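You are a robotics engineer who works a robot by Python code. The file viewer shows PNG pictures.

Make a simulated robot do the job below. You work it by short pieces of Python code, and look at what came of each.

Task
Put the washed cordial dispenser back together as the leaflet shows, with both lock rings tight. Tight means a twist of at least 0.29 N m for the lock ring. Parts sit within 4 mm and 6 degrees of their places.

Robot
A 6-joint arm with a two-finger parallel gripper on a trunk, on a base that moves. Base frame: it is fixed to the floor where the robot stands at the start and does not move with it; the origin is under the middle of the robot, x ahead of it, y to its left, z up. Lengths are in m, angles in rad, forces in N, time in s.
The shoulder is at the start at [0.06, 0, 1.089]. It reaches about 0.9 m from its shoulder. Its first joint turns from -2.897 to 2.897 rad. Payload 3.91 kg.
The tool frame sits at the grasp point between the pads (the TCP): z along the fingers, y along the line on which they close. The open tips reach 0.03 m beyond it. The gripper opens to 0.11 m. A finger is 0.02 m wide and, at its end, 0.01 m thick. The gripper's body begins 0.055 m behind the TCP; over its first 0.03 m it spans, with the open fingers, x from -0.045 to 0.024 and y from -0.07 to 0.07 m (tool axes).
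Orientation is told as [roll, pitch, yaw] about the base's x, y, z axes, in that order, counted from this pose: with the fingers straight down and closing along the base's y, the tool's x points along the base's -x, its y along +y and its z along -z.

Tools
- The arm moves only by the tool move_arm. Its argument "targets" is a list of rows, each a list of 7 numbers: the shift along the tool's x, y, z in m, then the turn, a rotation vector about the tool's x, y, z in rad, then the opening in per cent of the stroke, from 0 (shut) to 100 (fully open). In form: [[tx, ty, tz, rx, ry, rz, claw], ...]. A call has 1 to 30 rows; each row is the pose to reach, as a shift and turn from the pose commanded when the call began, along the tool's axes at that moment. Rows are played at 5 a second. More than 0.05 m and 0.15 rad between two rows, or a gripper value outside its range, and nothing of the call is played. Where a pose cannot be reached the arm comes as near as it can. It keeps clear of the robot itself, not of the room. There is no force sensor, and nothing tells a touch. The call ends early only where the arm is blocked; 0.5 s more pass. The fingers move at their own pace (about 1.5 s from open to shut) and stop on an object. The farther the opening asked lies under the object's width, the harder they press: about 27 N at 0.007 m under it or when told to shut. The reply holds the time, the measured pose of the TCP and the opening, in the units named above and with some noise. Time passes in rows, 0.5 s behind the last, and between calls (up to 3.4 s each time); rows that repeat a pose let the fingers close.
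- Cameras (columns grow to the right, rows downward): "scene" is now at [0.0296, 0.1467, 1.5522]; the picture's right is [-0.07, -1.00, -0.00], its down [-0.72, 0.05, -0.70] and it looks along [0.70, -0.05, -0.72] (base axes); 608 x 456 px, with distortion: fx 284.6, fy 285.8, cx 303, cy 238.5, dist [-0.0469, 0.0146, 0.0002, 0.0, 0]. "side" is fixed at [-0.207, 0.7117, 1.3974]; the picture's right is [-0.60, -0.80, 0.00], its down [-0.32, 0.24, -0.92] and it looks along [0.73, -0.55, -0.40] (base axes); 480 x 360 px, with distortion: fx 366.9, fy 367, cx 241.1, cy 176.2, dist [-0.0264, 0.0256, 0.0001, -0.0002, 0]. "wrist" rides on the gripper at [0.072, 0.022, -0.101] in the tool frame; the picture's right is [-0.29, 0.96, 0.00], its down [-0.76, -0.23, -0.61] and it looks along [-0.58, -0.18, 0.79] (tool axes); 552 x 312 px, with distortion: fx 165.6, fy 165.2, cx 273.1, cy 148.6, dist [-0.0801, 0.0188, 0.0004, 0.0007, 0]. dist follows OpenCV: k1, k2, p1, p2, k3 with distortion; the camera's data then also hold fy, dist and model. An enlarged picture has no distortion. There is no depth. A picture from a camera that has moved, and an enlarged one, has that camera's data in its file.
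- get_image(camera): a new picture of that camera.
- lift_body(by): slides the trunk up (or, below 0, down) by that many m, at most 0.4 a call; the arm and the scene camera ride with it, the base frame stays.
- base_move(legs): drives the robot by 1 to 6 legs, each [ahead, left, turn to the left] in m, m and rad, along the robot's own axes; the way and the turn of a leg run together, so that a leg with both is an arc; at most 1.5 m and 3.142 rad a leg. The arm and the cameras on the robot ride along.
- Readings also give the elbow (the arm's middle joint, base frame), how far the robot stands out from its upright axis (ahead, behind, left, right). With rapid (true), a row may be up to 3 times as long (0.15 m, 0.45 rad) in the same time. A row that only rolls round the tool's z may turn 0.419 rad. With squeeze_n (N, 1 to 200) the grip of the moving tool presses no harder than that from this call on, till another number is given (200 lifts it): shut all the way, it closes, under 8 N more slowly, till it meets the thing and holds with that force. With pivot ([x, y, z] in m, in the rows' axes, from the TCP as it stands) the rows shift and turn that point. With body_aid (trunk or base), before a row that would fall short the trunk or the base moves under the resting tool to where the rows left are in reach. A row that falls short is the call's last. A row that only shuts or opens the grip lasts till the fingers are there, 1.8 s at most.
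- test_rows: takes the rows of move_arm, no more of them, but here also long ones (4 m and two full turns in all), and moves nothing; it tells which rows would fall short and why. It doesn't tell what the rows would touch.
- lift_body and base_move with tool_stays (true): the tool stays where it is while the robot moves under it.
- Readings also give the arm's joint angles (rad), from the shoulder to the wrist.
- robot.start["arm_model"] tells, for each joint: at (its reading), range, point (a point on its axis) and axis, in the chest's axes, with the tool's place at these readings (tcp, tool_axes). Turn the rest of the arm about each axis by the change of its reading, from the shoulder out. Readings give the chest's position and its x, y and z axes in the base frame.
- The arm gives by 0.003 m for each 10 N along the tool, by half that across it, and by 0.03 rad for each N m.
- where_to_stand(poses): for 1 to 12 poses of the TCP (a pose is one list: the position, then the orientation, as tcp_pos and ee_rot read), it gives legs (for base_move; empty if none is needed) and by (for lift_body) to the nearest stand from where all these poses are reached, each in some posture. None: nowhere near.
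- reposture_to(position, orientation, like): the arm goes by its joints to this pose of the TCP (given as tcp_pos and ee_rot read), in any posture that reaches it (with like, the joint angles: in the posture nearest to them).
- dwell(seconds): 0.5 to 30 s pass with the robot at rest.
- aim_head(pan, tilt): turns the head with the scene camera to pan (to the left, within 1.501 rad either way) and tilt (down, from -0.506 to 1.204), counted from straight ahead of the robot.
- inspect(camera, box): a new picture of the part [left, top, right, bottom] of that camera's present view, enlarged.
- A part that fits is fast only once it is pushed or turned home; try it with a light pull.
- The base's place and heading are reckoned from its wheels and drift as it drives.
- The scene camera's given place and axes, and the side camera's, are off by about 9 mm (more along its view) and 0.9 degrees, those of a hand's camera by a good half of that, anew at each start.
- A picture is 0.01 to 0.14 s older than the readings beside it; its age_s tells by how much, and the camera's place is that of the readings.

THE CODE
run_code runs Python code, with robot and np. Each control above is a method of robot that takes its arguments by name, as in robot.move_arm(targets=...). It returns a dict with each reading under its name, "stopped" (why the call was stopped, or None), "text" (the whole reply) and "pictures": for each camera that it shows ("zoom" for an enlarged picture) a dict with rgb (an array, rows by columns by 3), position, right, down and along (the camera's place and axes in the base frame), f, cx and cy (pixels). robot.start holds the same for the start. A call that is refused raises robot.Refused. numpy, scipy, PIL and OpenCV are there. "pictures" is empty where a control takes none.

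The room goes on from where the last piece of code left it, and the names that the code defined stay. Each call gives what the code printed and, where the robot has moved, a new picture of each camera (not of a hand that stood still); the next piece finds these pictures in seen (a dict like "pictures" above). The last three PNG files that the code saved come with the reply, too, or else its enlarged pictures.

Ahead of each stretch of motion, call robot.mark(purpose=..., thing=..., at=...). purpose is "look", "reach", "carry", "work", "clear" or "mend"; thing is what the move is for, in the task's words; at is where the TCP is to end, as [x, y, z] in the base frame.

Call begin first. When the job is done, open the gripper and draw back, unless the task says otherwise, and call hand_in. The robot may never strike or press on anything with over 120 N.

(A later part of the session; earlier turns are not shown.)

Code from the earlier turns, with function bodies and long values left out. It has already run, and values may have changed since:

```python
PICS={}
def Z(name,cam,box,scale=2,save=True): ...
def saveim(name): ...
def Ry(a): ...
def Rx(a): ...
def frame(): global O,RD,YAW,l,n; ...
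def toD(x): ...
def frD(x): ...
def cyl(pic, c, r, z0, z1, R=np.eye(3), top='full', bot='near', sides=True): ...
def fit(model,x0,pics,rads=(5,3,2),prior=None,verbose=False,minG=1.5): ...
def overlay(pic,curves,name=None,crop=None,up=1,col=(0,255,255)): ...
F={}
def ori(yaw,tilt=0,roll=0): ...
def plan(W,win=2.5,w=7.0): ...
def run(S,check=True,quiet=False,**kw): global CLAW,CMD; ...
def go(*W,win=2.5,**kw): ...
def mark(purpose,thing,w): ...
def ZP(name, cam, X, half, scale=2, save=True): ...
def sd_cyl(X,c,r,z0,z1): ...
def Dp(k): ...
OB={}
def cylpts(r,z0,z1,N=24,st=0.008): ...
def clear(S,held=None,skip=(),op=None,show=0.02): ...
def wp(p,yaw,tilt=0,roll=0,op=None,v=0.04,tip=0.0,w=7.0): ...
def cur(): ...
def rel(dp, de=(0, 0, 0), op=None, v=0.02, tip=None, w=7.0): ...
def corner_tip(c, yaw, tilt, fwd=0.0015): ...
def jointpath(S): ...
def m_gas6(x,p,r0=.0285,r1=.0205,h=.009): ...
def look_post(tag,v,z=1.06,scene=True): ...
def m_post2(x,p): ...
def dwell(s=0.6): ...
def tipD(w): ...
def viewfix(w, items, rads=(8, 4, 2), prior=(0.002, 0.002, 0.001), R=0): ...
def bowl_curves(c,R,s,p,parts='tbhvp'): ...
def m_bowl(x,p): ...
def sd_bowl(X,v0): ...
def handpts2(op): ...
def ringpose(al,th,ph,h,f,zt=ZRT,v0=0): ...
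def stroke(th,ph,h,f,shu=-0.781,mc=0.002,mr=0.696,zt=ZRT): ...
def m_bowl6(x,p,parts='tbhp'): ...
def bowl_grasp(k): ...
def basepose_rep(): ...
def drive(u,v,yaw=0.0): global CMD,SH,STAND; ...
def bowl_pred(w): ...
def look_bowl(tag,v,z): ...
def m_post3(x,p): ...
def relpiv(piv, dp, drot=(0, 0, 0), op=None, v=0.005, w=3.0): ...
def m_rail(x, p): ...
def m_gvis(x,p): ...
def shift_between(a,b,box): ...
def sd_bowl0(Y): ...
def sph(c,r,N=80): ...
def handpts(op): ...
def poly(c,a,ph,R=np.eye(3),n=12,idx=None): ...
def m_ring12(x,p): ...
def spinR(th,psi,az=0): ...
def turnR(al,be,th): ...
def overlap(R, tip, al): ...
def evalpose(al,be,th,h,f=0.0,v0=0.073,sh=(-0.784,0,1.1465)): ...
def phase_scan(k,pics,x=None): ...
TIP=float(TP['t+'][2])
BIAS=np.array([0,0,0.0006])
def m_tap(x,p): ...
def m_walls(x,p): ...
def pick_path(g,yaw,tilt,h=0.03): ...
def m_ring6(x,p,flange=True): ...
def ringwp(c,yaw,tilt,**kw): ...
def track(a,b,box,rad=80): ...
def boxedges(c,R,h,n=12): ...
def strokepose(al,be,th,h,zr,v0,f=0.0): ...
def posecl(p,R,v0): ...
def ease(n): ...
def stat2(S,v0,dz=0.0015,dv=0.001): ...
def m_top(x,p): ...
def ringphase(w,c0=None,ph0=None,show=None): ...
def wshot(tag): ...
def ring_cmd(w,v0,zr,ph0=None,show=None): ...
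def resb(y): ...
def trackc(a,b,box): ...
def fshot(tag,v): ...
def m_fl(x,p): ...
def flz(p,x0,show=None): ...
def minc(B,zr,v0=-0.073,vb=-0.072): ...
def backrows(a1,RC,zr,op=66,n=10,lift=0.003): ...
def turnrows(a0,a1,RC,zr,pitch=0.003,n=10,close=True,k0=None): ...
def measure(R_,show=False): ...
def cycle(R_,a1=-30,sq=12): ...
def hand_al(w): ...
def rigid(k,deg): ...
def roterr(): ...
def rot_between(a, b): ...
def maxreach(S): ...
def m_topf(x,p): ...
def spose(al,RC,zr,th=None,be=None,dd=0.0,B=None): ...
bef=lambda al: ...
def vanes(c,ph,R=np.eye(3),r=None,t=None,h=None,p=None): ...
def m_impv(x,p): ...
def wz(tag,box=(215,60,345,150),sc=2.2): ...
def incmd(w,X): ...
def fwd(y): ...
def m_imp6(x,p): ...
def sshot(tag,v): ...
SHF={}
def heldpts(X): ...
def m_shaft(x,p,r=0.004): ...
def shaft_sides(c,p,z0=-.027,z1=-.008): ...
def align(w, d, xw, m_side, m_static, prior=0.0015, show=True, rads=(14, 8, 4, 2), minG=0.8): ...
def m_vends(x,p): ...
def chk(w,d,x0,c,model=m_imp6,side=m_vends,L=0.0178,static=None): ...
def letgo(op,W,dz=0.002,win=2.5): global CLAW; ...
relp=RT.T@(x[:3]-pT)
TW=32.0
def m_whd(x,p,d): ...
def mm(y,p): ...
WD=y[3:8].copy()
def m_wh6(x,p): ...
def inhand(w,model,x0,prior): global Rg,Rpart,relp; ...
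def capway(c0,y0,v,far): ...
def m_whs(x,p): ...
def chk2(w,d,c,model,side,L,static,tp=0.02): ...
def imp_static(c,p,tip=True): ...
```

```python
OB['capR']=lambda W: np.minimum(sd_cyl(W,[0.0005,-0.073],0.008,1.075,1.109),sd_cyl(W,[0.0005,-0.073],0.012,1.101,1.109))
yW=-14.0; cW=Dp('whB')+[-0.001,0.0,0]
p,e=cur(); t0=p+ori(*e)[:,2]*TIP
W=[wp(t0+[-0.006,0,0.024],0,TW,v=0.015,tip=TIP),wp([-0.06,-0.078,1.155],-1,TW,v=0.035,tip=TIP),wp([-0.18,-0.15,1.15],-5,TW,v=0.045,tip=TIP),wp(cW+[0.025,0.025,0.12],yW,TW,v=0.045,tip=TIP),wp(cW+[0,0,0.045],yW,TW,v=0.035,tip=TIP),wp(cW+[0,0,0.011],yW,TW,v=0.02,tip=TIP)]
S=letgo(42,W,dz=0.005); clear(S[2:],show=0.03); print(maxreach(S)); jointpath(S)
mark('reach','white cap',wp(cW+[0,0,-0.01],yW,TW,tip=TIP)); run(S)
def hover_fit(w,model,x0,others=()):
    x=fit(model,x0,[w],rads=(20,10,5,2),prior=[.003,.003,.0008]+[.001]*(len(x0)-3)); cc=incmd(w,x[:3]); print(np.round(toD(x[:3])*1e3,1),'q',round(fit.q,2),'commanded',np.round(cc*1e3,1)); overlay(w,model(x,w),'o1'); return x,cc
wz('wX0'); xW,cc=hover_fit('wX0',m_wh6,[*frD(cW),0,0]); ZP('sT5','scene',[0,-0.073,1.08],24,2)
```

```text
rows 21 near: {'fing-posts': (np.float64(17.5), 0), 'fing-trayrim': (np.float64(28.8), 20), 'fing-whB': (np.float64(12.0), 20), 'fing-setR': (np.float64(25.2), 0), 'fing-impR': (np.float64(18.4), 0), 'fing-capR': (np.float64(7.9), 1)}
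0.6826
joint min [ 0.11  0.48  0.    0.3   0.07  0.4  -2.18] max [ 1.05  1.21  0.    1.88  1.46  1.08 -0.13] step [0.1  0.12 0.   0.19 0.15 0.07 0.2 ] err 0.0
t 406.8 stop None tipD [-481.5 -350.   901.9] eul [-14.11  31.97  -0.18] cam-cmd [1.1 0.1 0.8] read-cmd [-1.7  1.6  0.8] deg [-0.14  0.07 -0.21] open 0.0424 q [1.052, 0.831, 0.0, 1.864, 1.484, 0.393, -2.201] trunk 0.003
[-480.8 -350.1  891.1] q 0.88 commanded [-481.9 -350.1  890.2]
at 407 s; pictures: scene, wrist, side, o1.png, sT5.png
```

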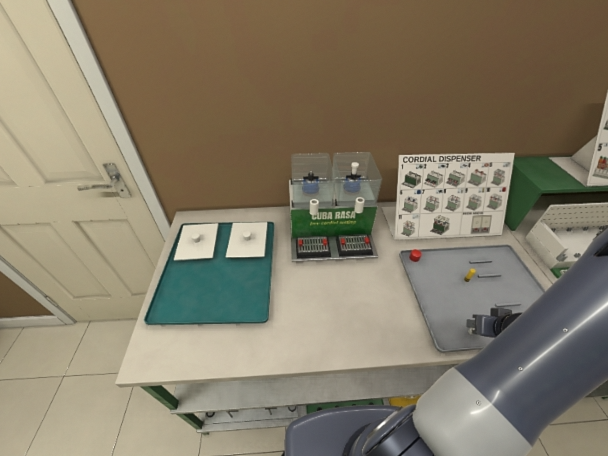

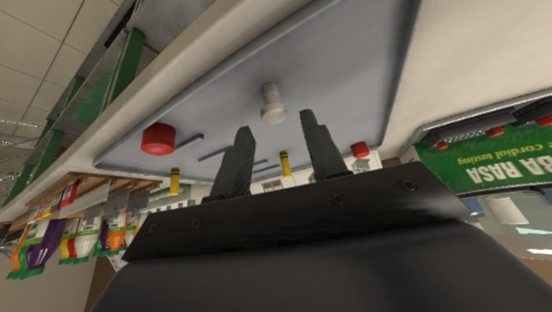

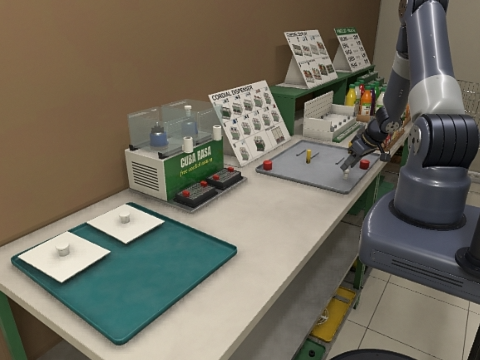

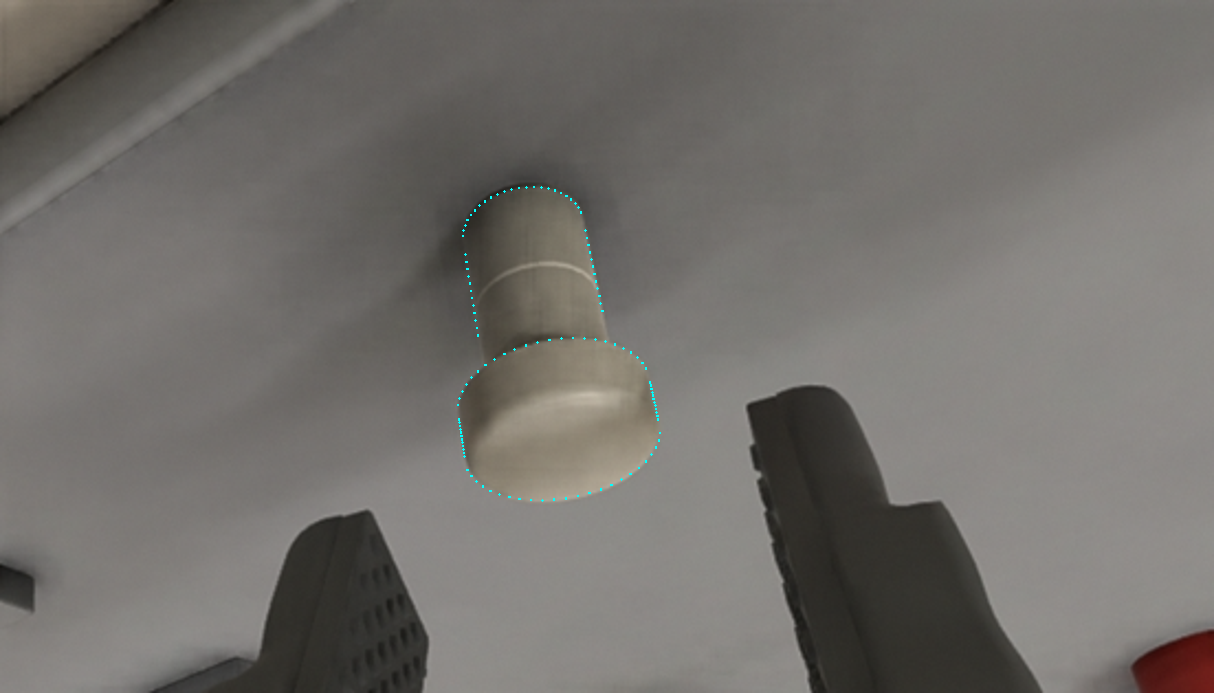

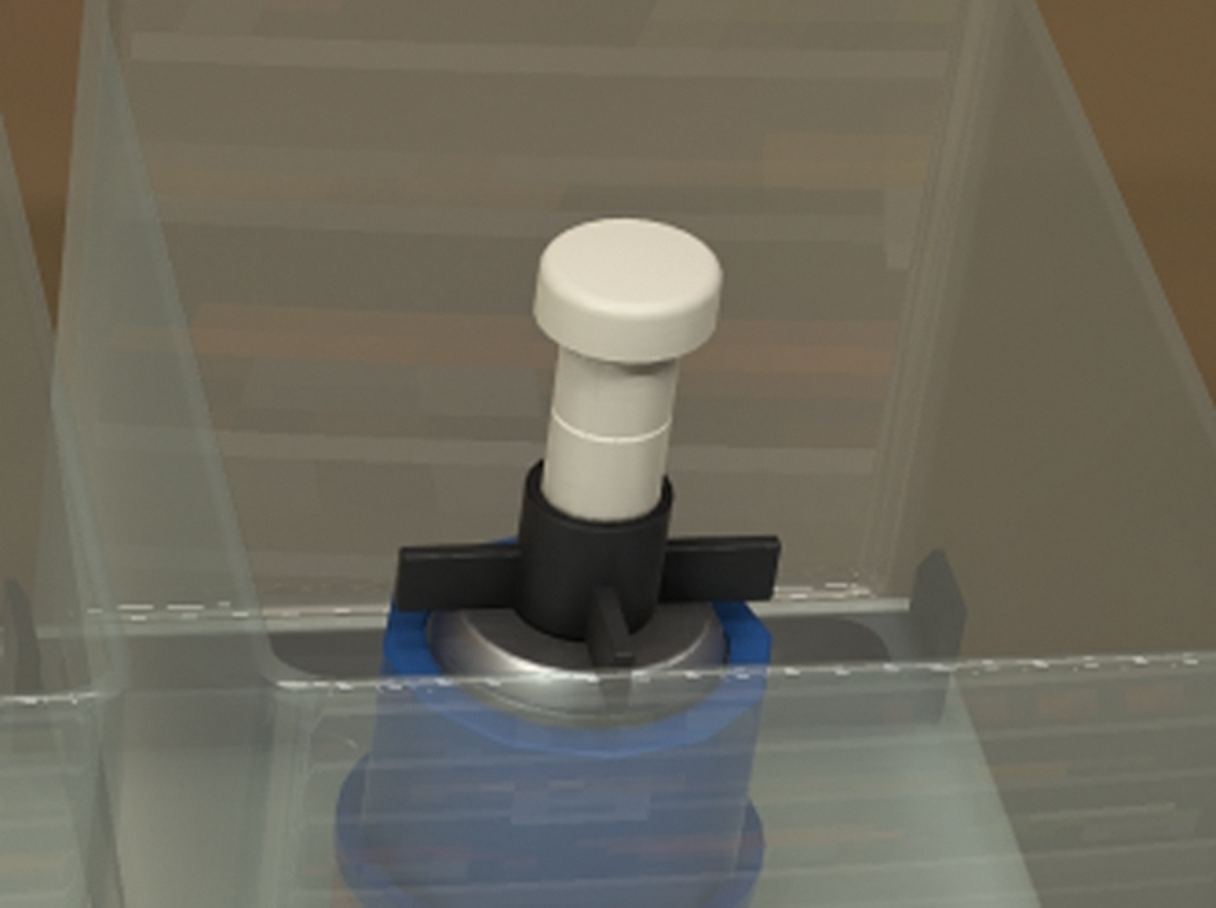

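```python
S=plan([wp(cc+BIAS+fwd(yW)*0.0025+[0,0,-0.009],yW,TW,v=0.01,tip=TIP,op=36)]); clear(S,skip=('whB',),show=0.02)
run(S+[(S[-1][0],0.)],squeeze_n=22)
wz('wX1'); x=inhand('wX1',m_wh6,xW,[.002,.002,.001,.02,.02])
OB.pop('whB',None); held=heldpts(np.concatenate([cylpts(.012,-.008,0),cylpts(.008,-.034,-.008)]))
p,e=cur(); c0=p+ori(*e)@relp
W=capway(c0,yW,0.0717,True); W[-2]=ringwp([-0.002,0.0717,1.133],0,TW,v=0.012); W[-1]=ringwp([-0.002,0.0717,1.127],0,TW,v=0.006)
S=plan(W); clear(S,held=held,op=0.024,show=0.025); print(maxreach(S)); jointpath(S)
```

```text
rows 5 near: {'fing-table': (np.float64(19.1), 4)}
t 409.1 stop None tipD [-479.5 -349.5  883.5] eul [-14.05  31.81  -0.16] cam-cmd [0.  1.3 2.3] read-cmd [-0.7  2.2  1.4] deg [-0.08  0.22 -0.14] open 0.0223 q [1.045, 0.888, 0.0, 1.845, 1.574, 0.387, -2.292] trunk 0.003
[-484.1 -348.2  893.2] tilt [ 0.3 -0.3] q 0.74 relp [-1.1  0.  15.9] tip depth 9.7
rows 25 near: {'fing-table': (np.float64(21.9), 0), 'held-table': (np.float64(2.8), 0), 'held-posts': (np.float64(6.8), 24), 'held-setL': (np.float64(23.1), 17), 'held-impL': (np.float64(16.9), 24)}
0.6885
joint min [-0.11  0.4   0.    0.22 -0.08  0.39 -2.29] max [1.05 1.22 0.   1.93 1.57 1.14 0.14] step [0.12 0.1  0.   0.14 0.16 0.07 0.25] err 0.0
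at 409 s; pictures: scene, wrist, side, o1.png
```

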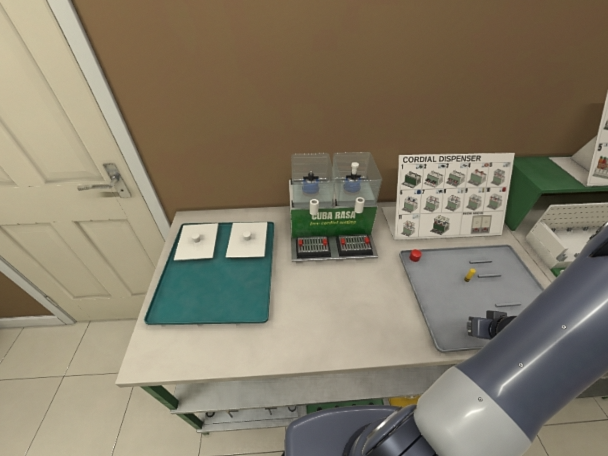

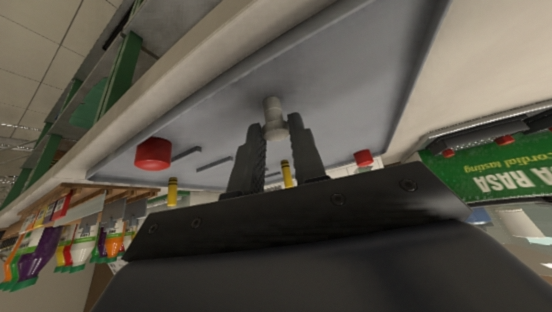

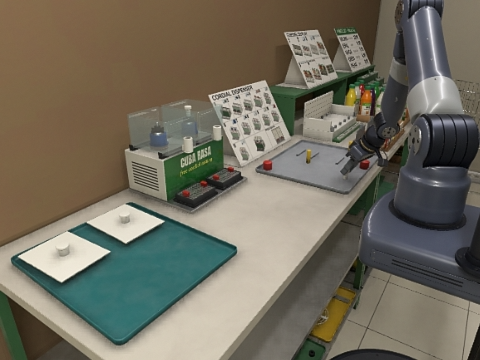

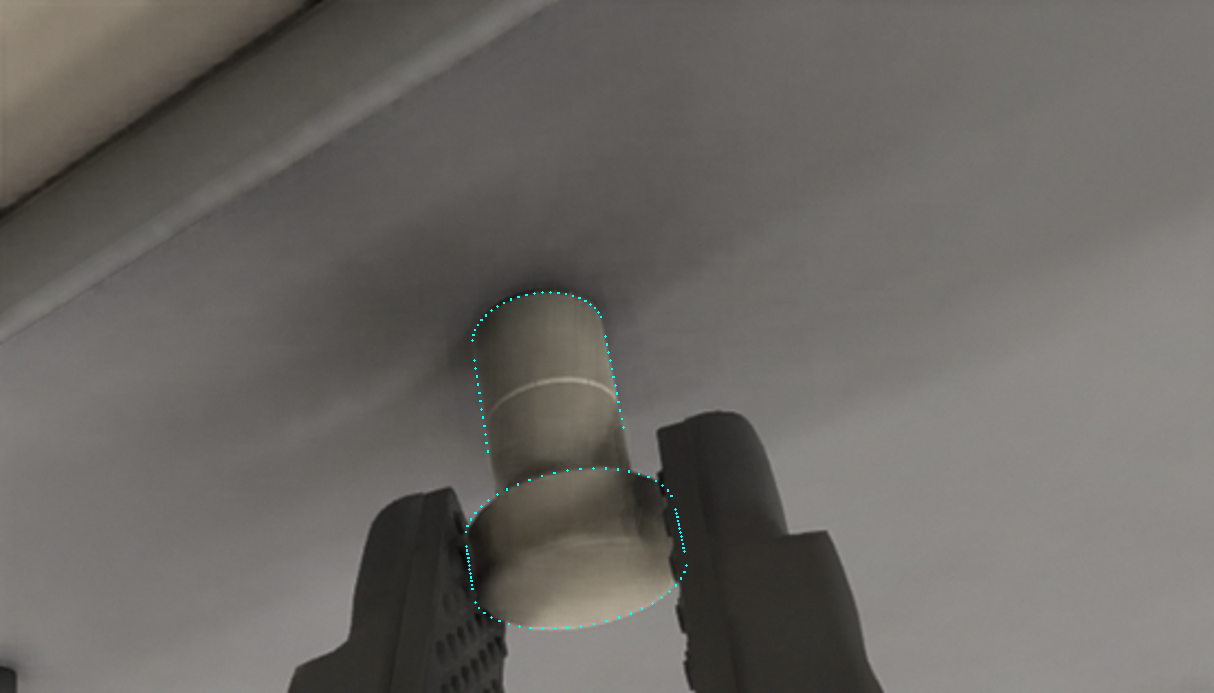

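```python
mark('carry','white cap',ringwp([0,0.073,1.109],0,TW))
run(S); wz('wX2'); ZP('dX2','side',[0,0.073,1.095],14,2.5,save=False)
x,o=chk2('wX2',['dX2'],SHF['L'],m_wh6,m_whs,WD[2],lambda p:imp_static(SHF['L'],p))
```

```text
t 414.6 stop None tipD [   5.6   74.7 1117.8] eul [ 0.06 32.37 -0.18] cam-cmd [2.7 3.2 1. ] read-cmd [1.1 2.5 1.3] deg [-0.15 -0.37 -0.04] open 0.0223 q [-0.11, 1.211, 0.0, 0.236, -0.066, 1.131, 0.12] trunk 0.003
in hand [ 0.73 -0.95 -0.81] tilt [ 2.4 -1.3] 0.79
pose error [ 2.11 -0.65 -2.63] part [ 0.13  0.04 -0.03] tilt [ 2.3 -1. ] q 0.78
bottom - target [1.89 1.64 3.85]
at 415 s; pictures: scene, wrist, side, o1.png, o2.png
```

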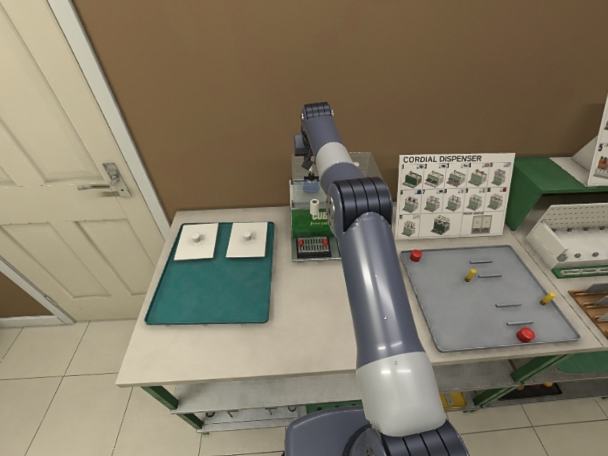

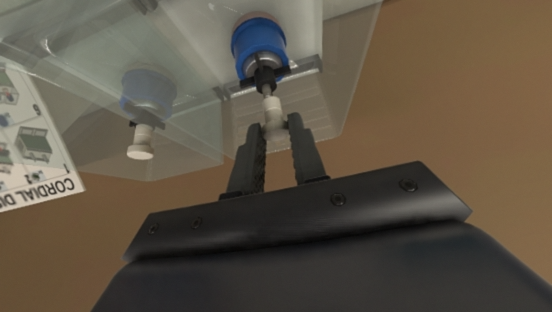

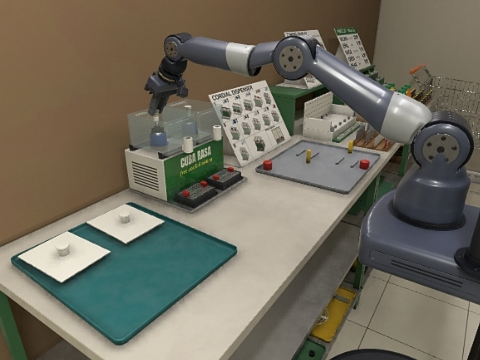

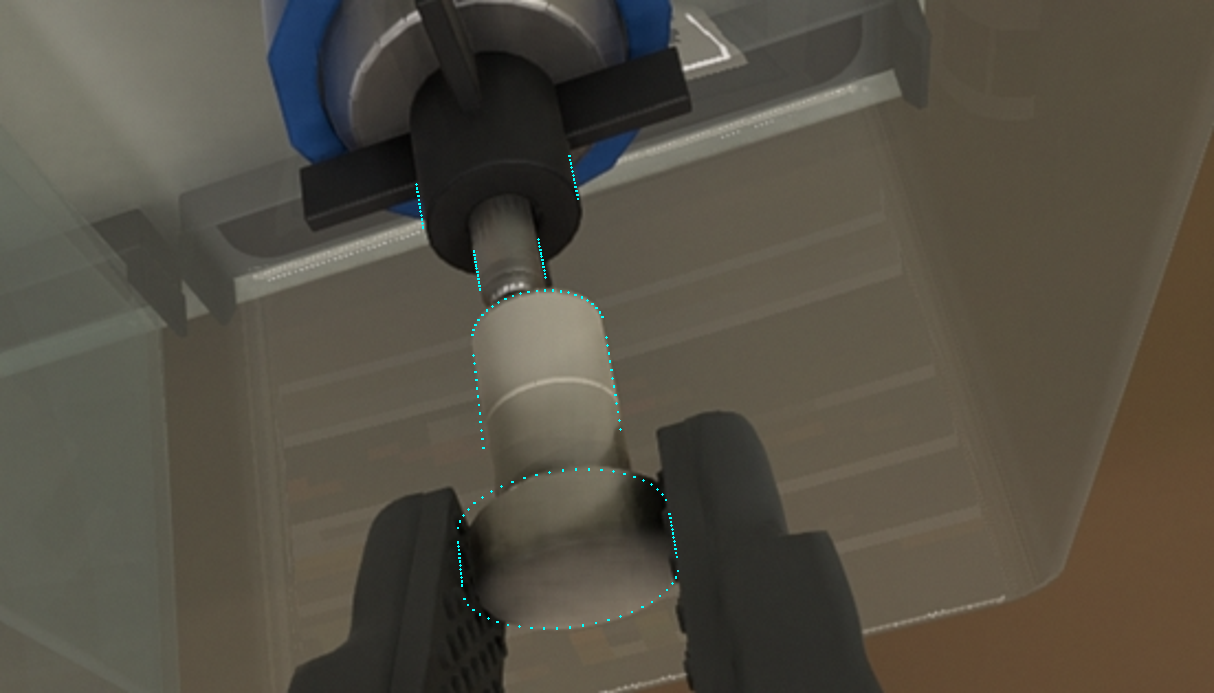

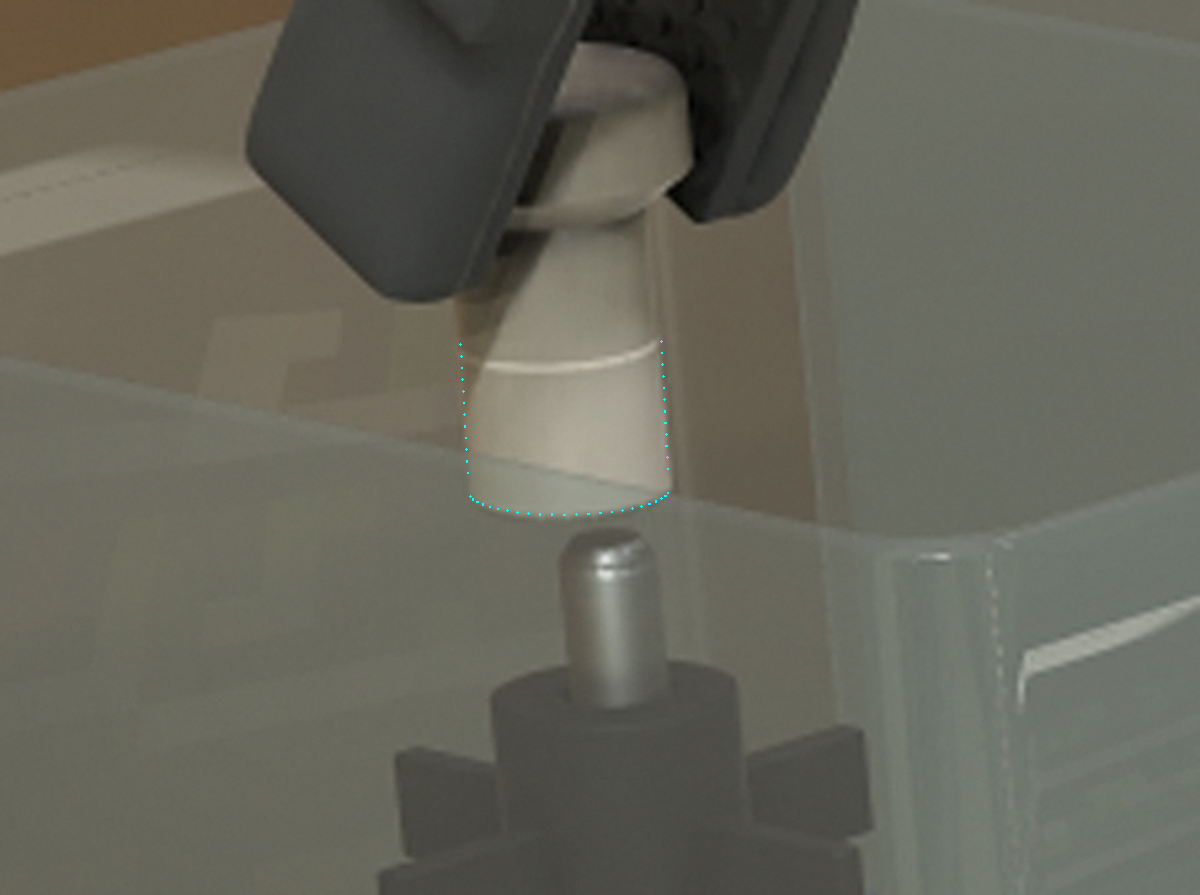

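```python
go(rel([-1.6,-1.3,-2],v=0.002),rel([-1.6,-1.3,-9],v=0.0025))
wz('wX3'); ZP('dX3','side',[0,0.073,1.095],14,2.5,save=False)
x,o=chk2('wX3',['dX3'],SHF['L'],m_wh6,m_whs,WD[2],lambda p:imp_static(SHF['L'],p,False),tp=0.003)
```

```text
t 416.1 stop None tipD [   2.5   72.9 1111. ] eul [-0.01 32.66  0.02] cam-cmd [1.1 2.6 3.1] read-cmd [1.1 2.1 2.2] deg [ 0.01 -0.66 -0.  ] open 0.0223 q [-0.106, 1.189, 0.0, 0.304, -0.065, 1.079, 0.12] trunk 0.003
in hand [ 0.87 -0.88 -0.84] tilt [ 2.7 -1.8] 0.6
pose error [ 3.61 -0.92 -3.29] part [ 0.09 -0.03 -0.  ] tilt [ 2.7 -1.8] q 0.71
bottom - target [ 0.51 -0.26 -3.67]
at 416 s; pictures: scene, wrist, side, o1.png, o2.png
```

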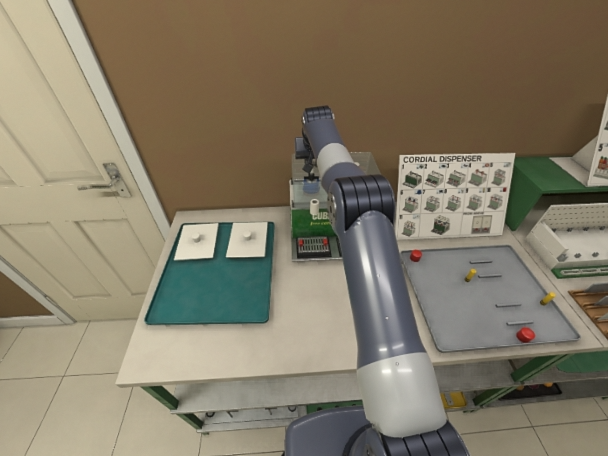

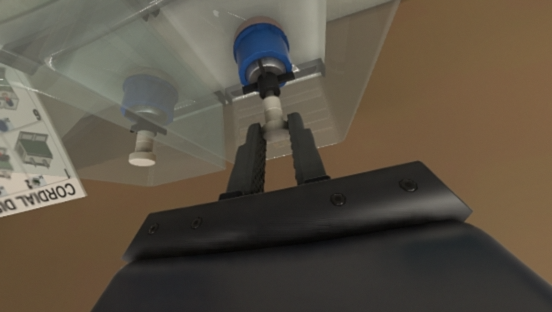

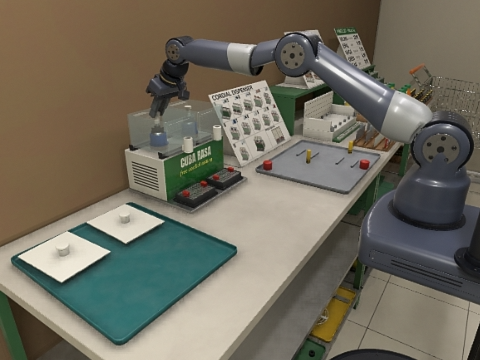

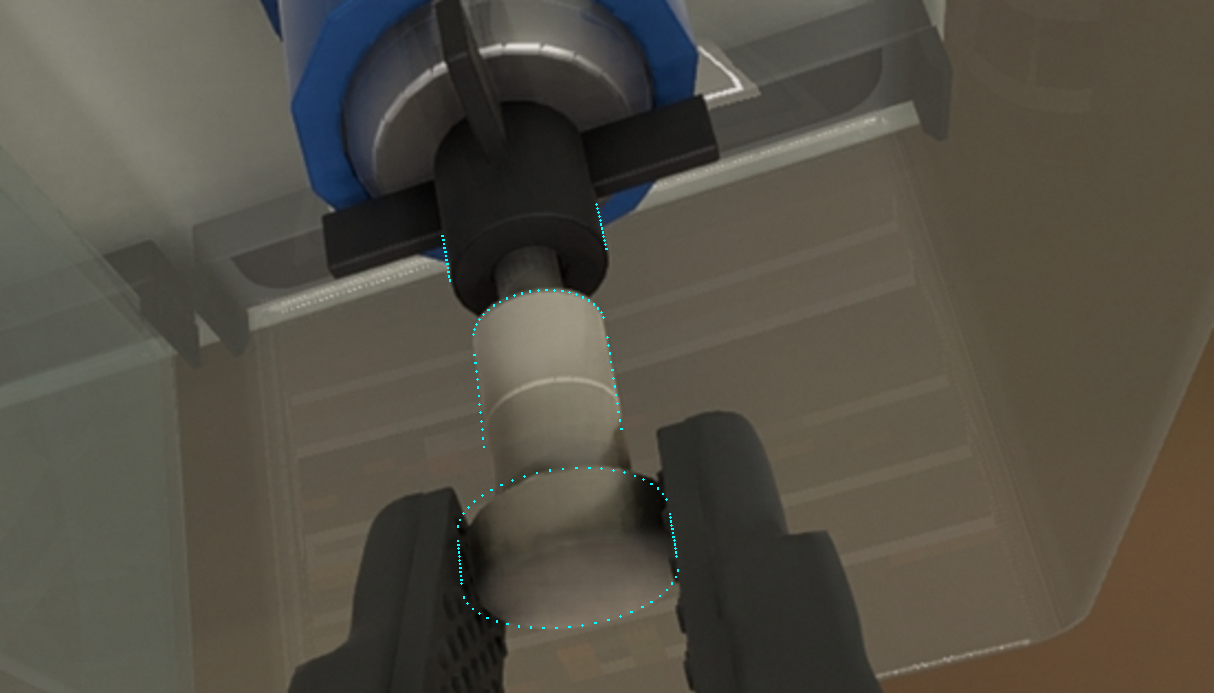

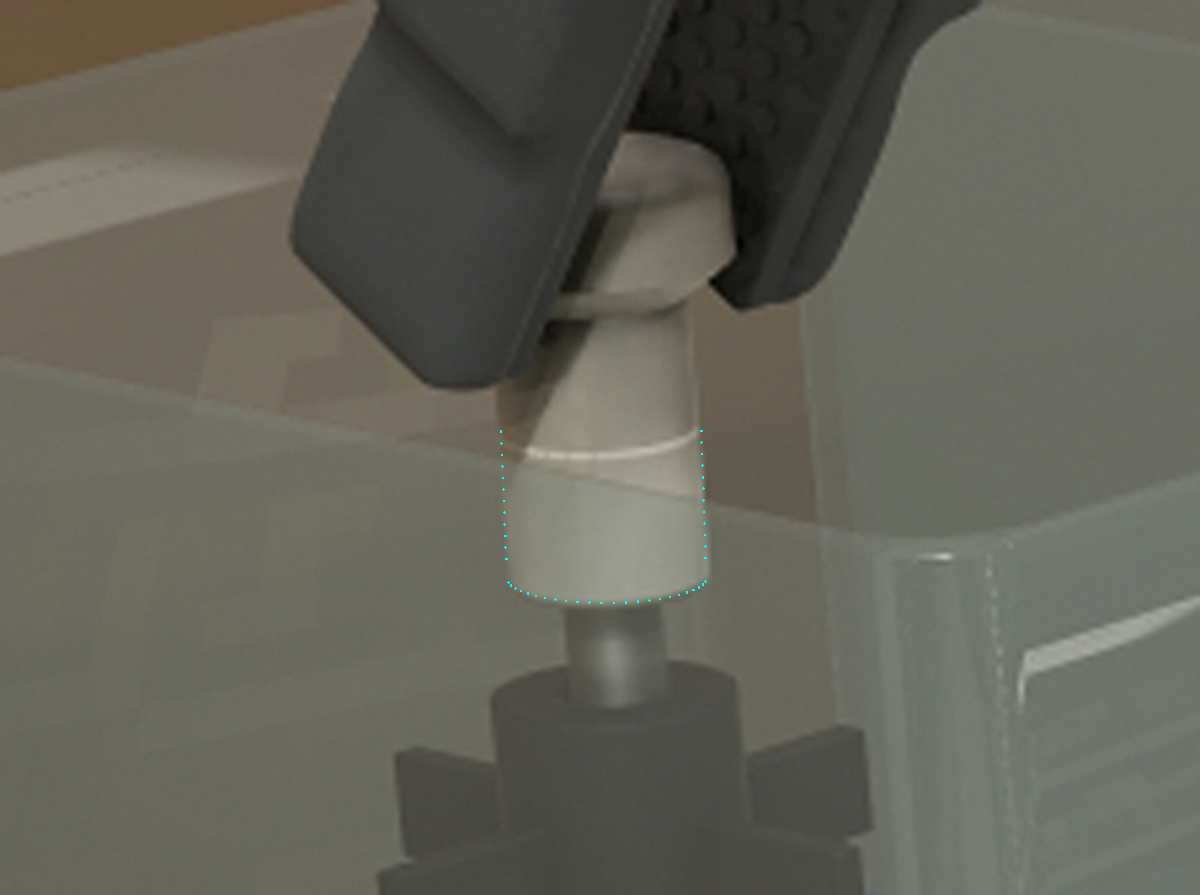

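```python
mark('work','white cap',rel([0,0,-9]))
go(rel([0.2,0,-14.2],v=0.003))
wz('wX4'); ZP('dX4','side',[0,0.073,1.095],14,2.5,save=False)
print('cap moved mm',track('dX3','dX4',[490,420,715,615],140)[1]/11.6); saveim('dX4')
Z('l9','scene',[463,190,508,214],2); Z('l11','side',[240,128,280,158],2.5)
```

```text
t 417.7 stop None tipD [   3.7   71.8 1101.7] eul [-0.18 32.76  0.31] cam-cmd [1.9 1.4 8. ] read-cmd [0.9 2.5 8.3] deg [ 0.26 -0.76 -0.01] open 0.0223 q [-0.106, 1.197, 0.0, 0.318, -0.061, 1.058, 0.12] trunk 0.003
cap moved mm 9.2089817441743
at 418 s; pictures: scene, wrist, side, dX4.png, l9.png, l11.png
```

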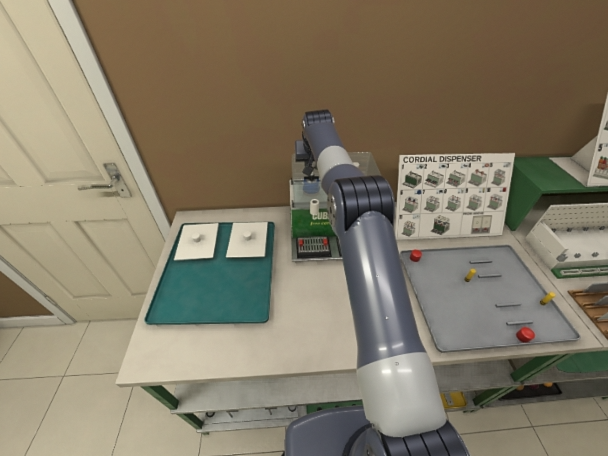

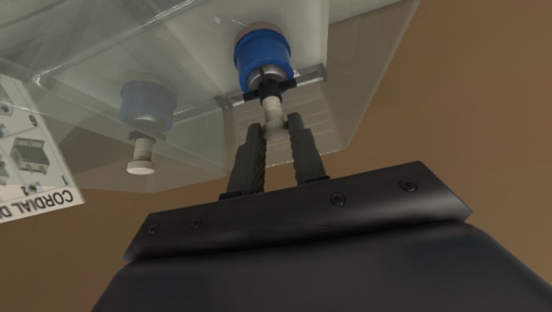

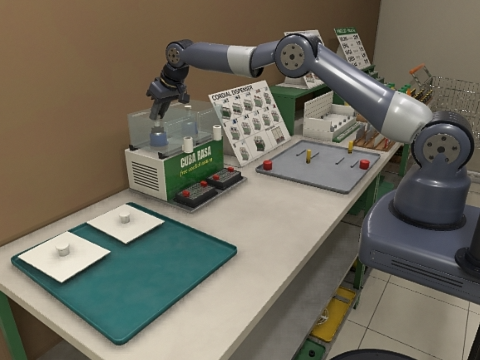

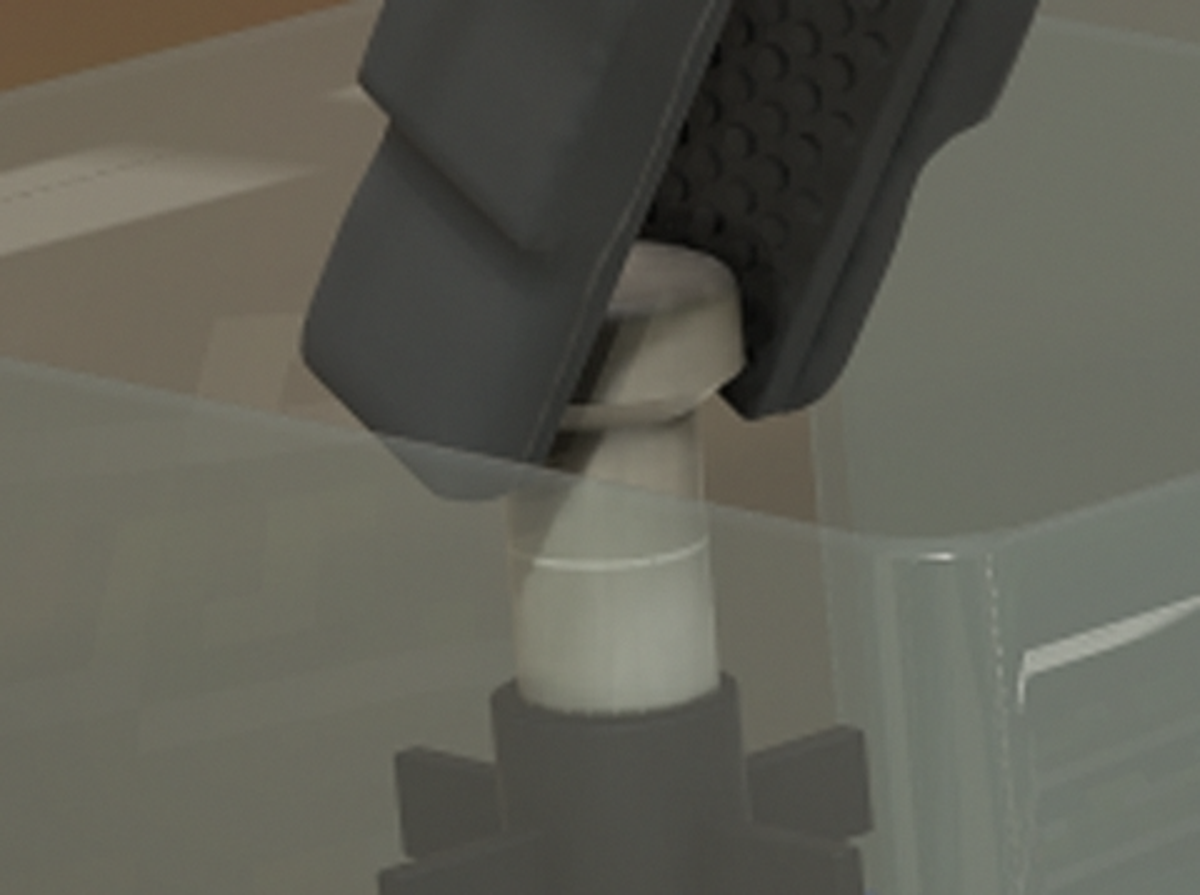

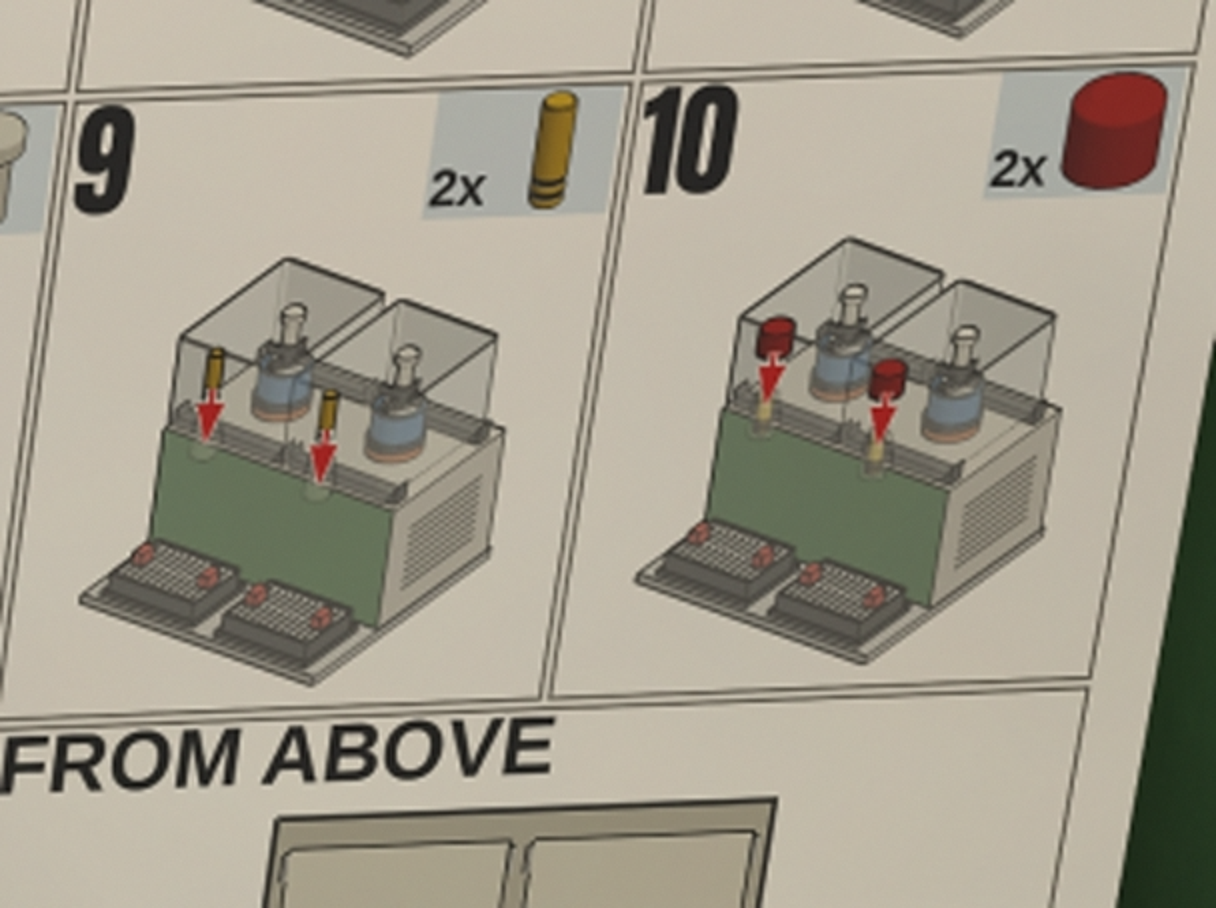

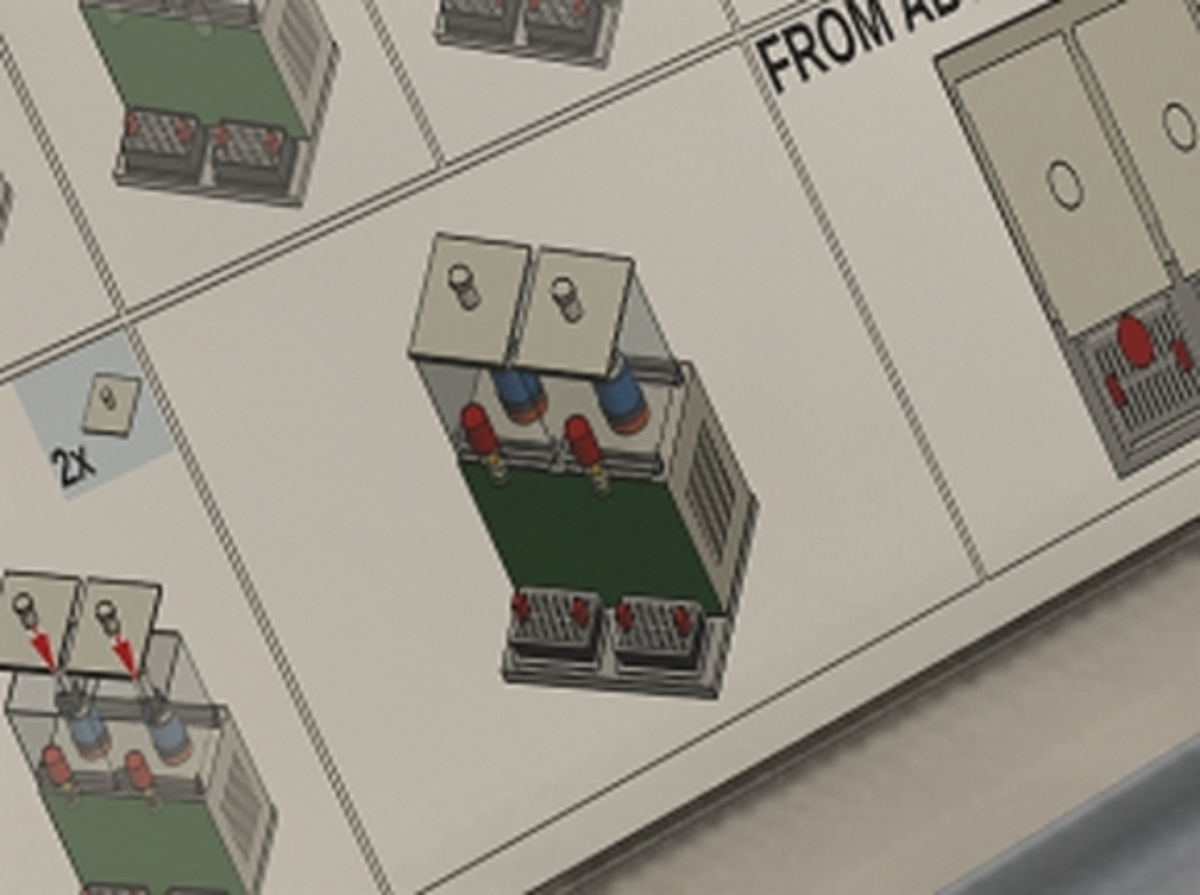

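```python
OB['capL']=lambda W: np.minimum(sd_cyl(W,[0.0005,0.073],0.008,1.075,1.109),sd_cyl(W,[0.0005,0.073],0.012,1.101,1.109))
ZP('sPA','scene',Dp('piA')-[0,0,0.025],20,2,save=False); ZP('dPA','side',Dp('piA')-[0,0,0.025],16,2.5,save=False)
TP=7.0; yP=-20.0; cP=Dp('piA')+[-0.0005,0.001,0]
p,e=cur(); t0=p+ori(*e)[:,2]*TIP
W=[wp(t0+[-0.006,0,0.024],0,TW,v=0.015,tip=TIP),wp([-0.06,0.066,1.155],-1,TW,v=0.035,tip=TIP),wp([-0.18,-0.04,1.15],-5,24,v=0.045,tip=TIP,op=36),wp(cP+[0.01,0.05,0.11],yP,TP,v=0.045,tip=TIP),wp(cP+[0,0,0.045],yP,TP,v=0.035,tip=TIP),wp(cP+[0,0,0.012],yP,TP,v=0.02,tip=TIP)]
S=letgo(42,W,dz=0.005); clear(S[2:],show=0.03); print(maxreach(S)); jointpath(S)
mark('reach','piston',wp(cP+[0,0,-0.008],yP,TP,tip=TIP)); run(S)
def m_pid(x,p,d,top=True):
    R=Rx(x[3])@Ry(x[4]); r,H=d[:2]
    return (cyl(p,x[:3],r,-.030,-.0008,R,top='far',bot=None) if top else cyl(p,x[:3],r,-.034,-.016,R,top=None,bot=None))+cyl(p,x[:3],r,-H+0.0005,-H+0.004,R,top=None,bot='near',sides=False)
wz('wP0')
def mm(y,p):
    X=y[:3]+(y[5:8] if PICS[p]['cam']=='wrist' else 0); return m_pid(np.r_[X,0,0],p,y[3:5])
y=fit(mm,[*F['piA'][1][:3],.0076,.0515,-0.001,0.001,0.0],['wP0','sPA','dPA'],rads=(20,10,5,2),prior=[.002,.002,.001,.001,.001,.002,.002,.002]); print(np.round(toD(y[:3])*1e3,1),np.round(y[3:5]*1e3,2),np.round(y[5:]@RD*1e3,1),fit.q)
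PD=y[3:5].copy(); xP=np.r_[y[:3]+y[5:],0,0]; cc=incmd('wP0',xP[:3]); print(np.round(cc*1e3,1))
overlay('wP0',mm(y,'wP0'),'o1'); overlay('dPA',mm(y,'dPA'),'o2'); ZP('sT6','scene',[-0.04,0,1.07],45,2)
```

```text
rows 22 near: {'fing-posts': (np.float64(16.9), 0), 'fing-piA': (np.float64(15.0), 21), 'fing-setL': (np.float64(24.0), 0), 'fing-impL': (np.float64(18.6), 0), 'fing-capL': (np.float64(6.3), 1)}
0.6825
joint min [-0.11  0.64  0.    0.3  -0.07  0.94 -0.41] max [0.74 1.21 0.   1.2  0.06 1.1  0.14] step [0.08 0.11 0.   0.17 0.02 0.04 0.05] err 0.0
t 423.6 stop None tipD [-307.6 -414.4  919.9] eul [-20.     6.99  -0.25] cam-cmd [-1.3  3.  -0. ] read-cmd [-0.7  3.9  2.2] deg [-0.23  0.1  -0.03] open 0.0364 q [0.73, 1.133, 0.0, 0.901, 0.051, 0.991, -0.405] trunk 0.003
[-306.5 -417.8  909.2] [ 7.78 48.64] [ 2.  -2.4 -4.5] 0.8660714285714286
[-303.2 -423.   904.7]
at 424 s; pictures: scene, wrist, side, o1.png, o2.png, sT6.png
```

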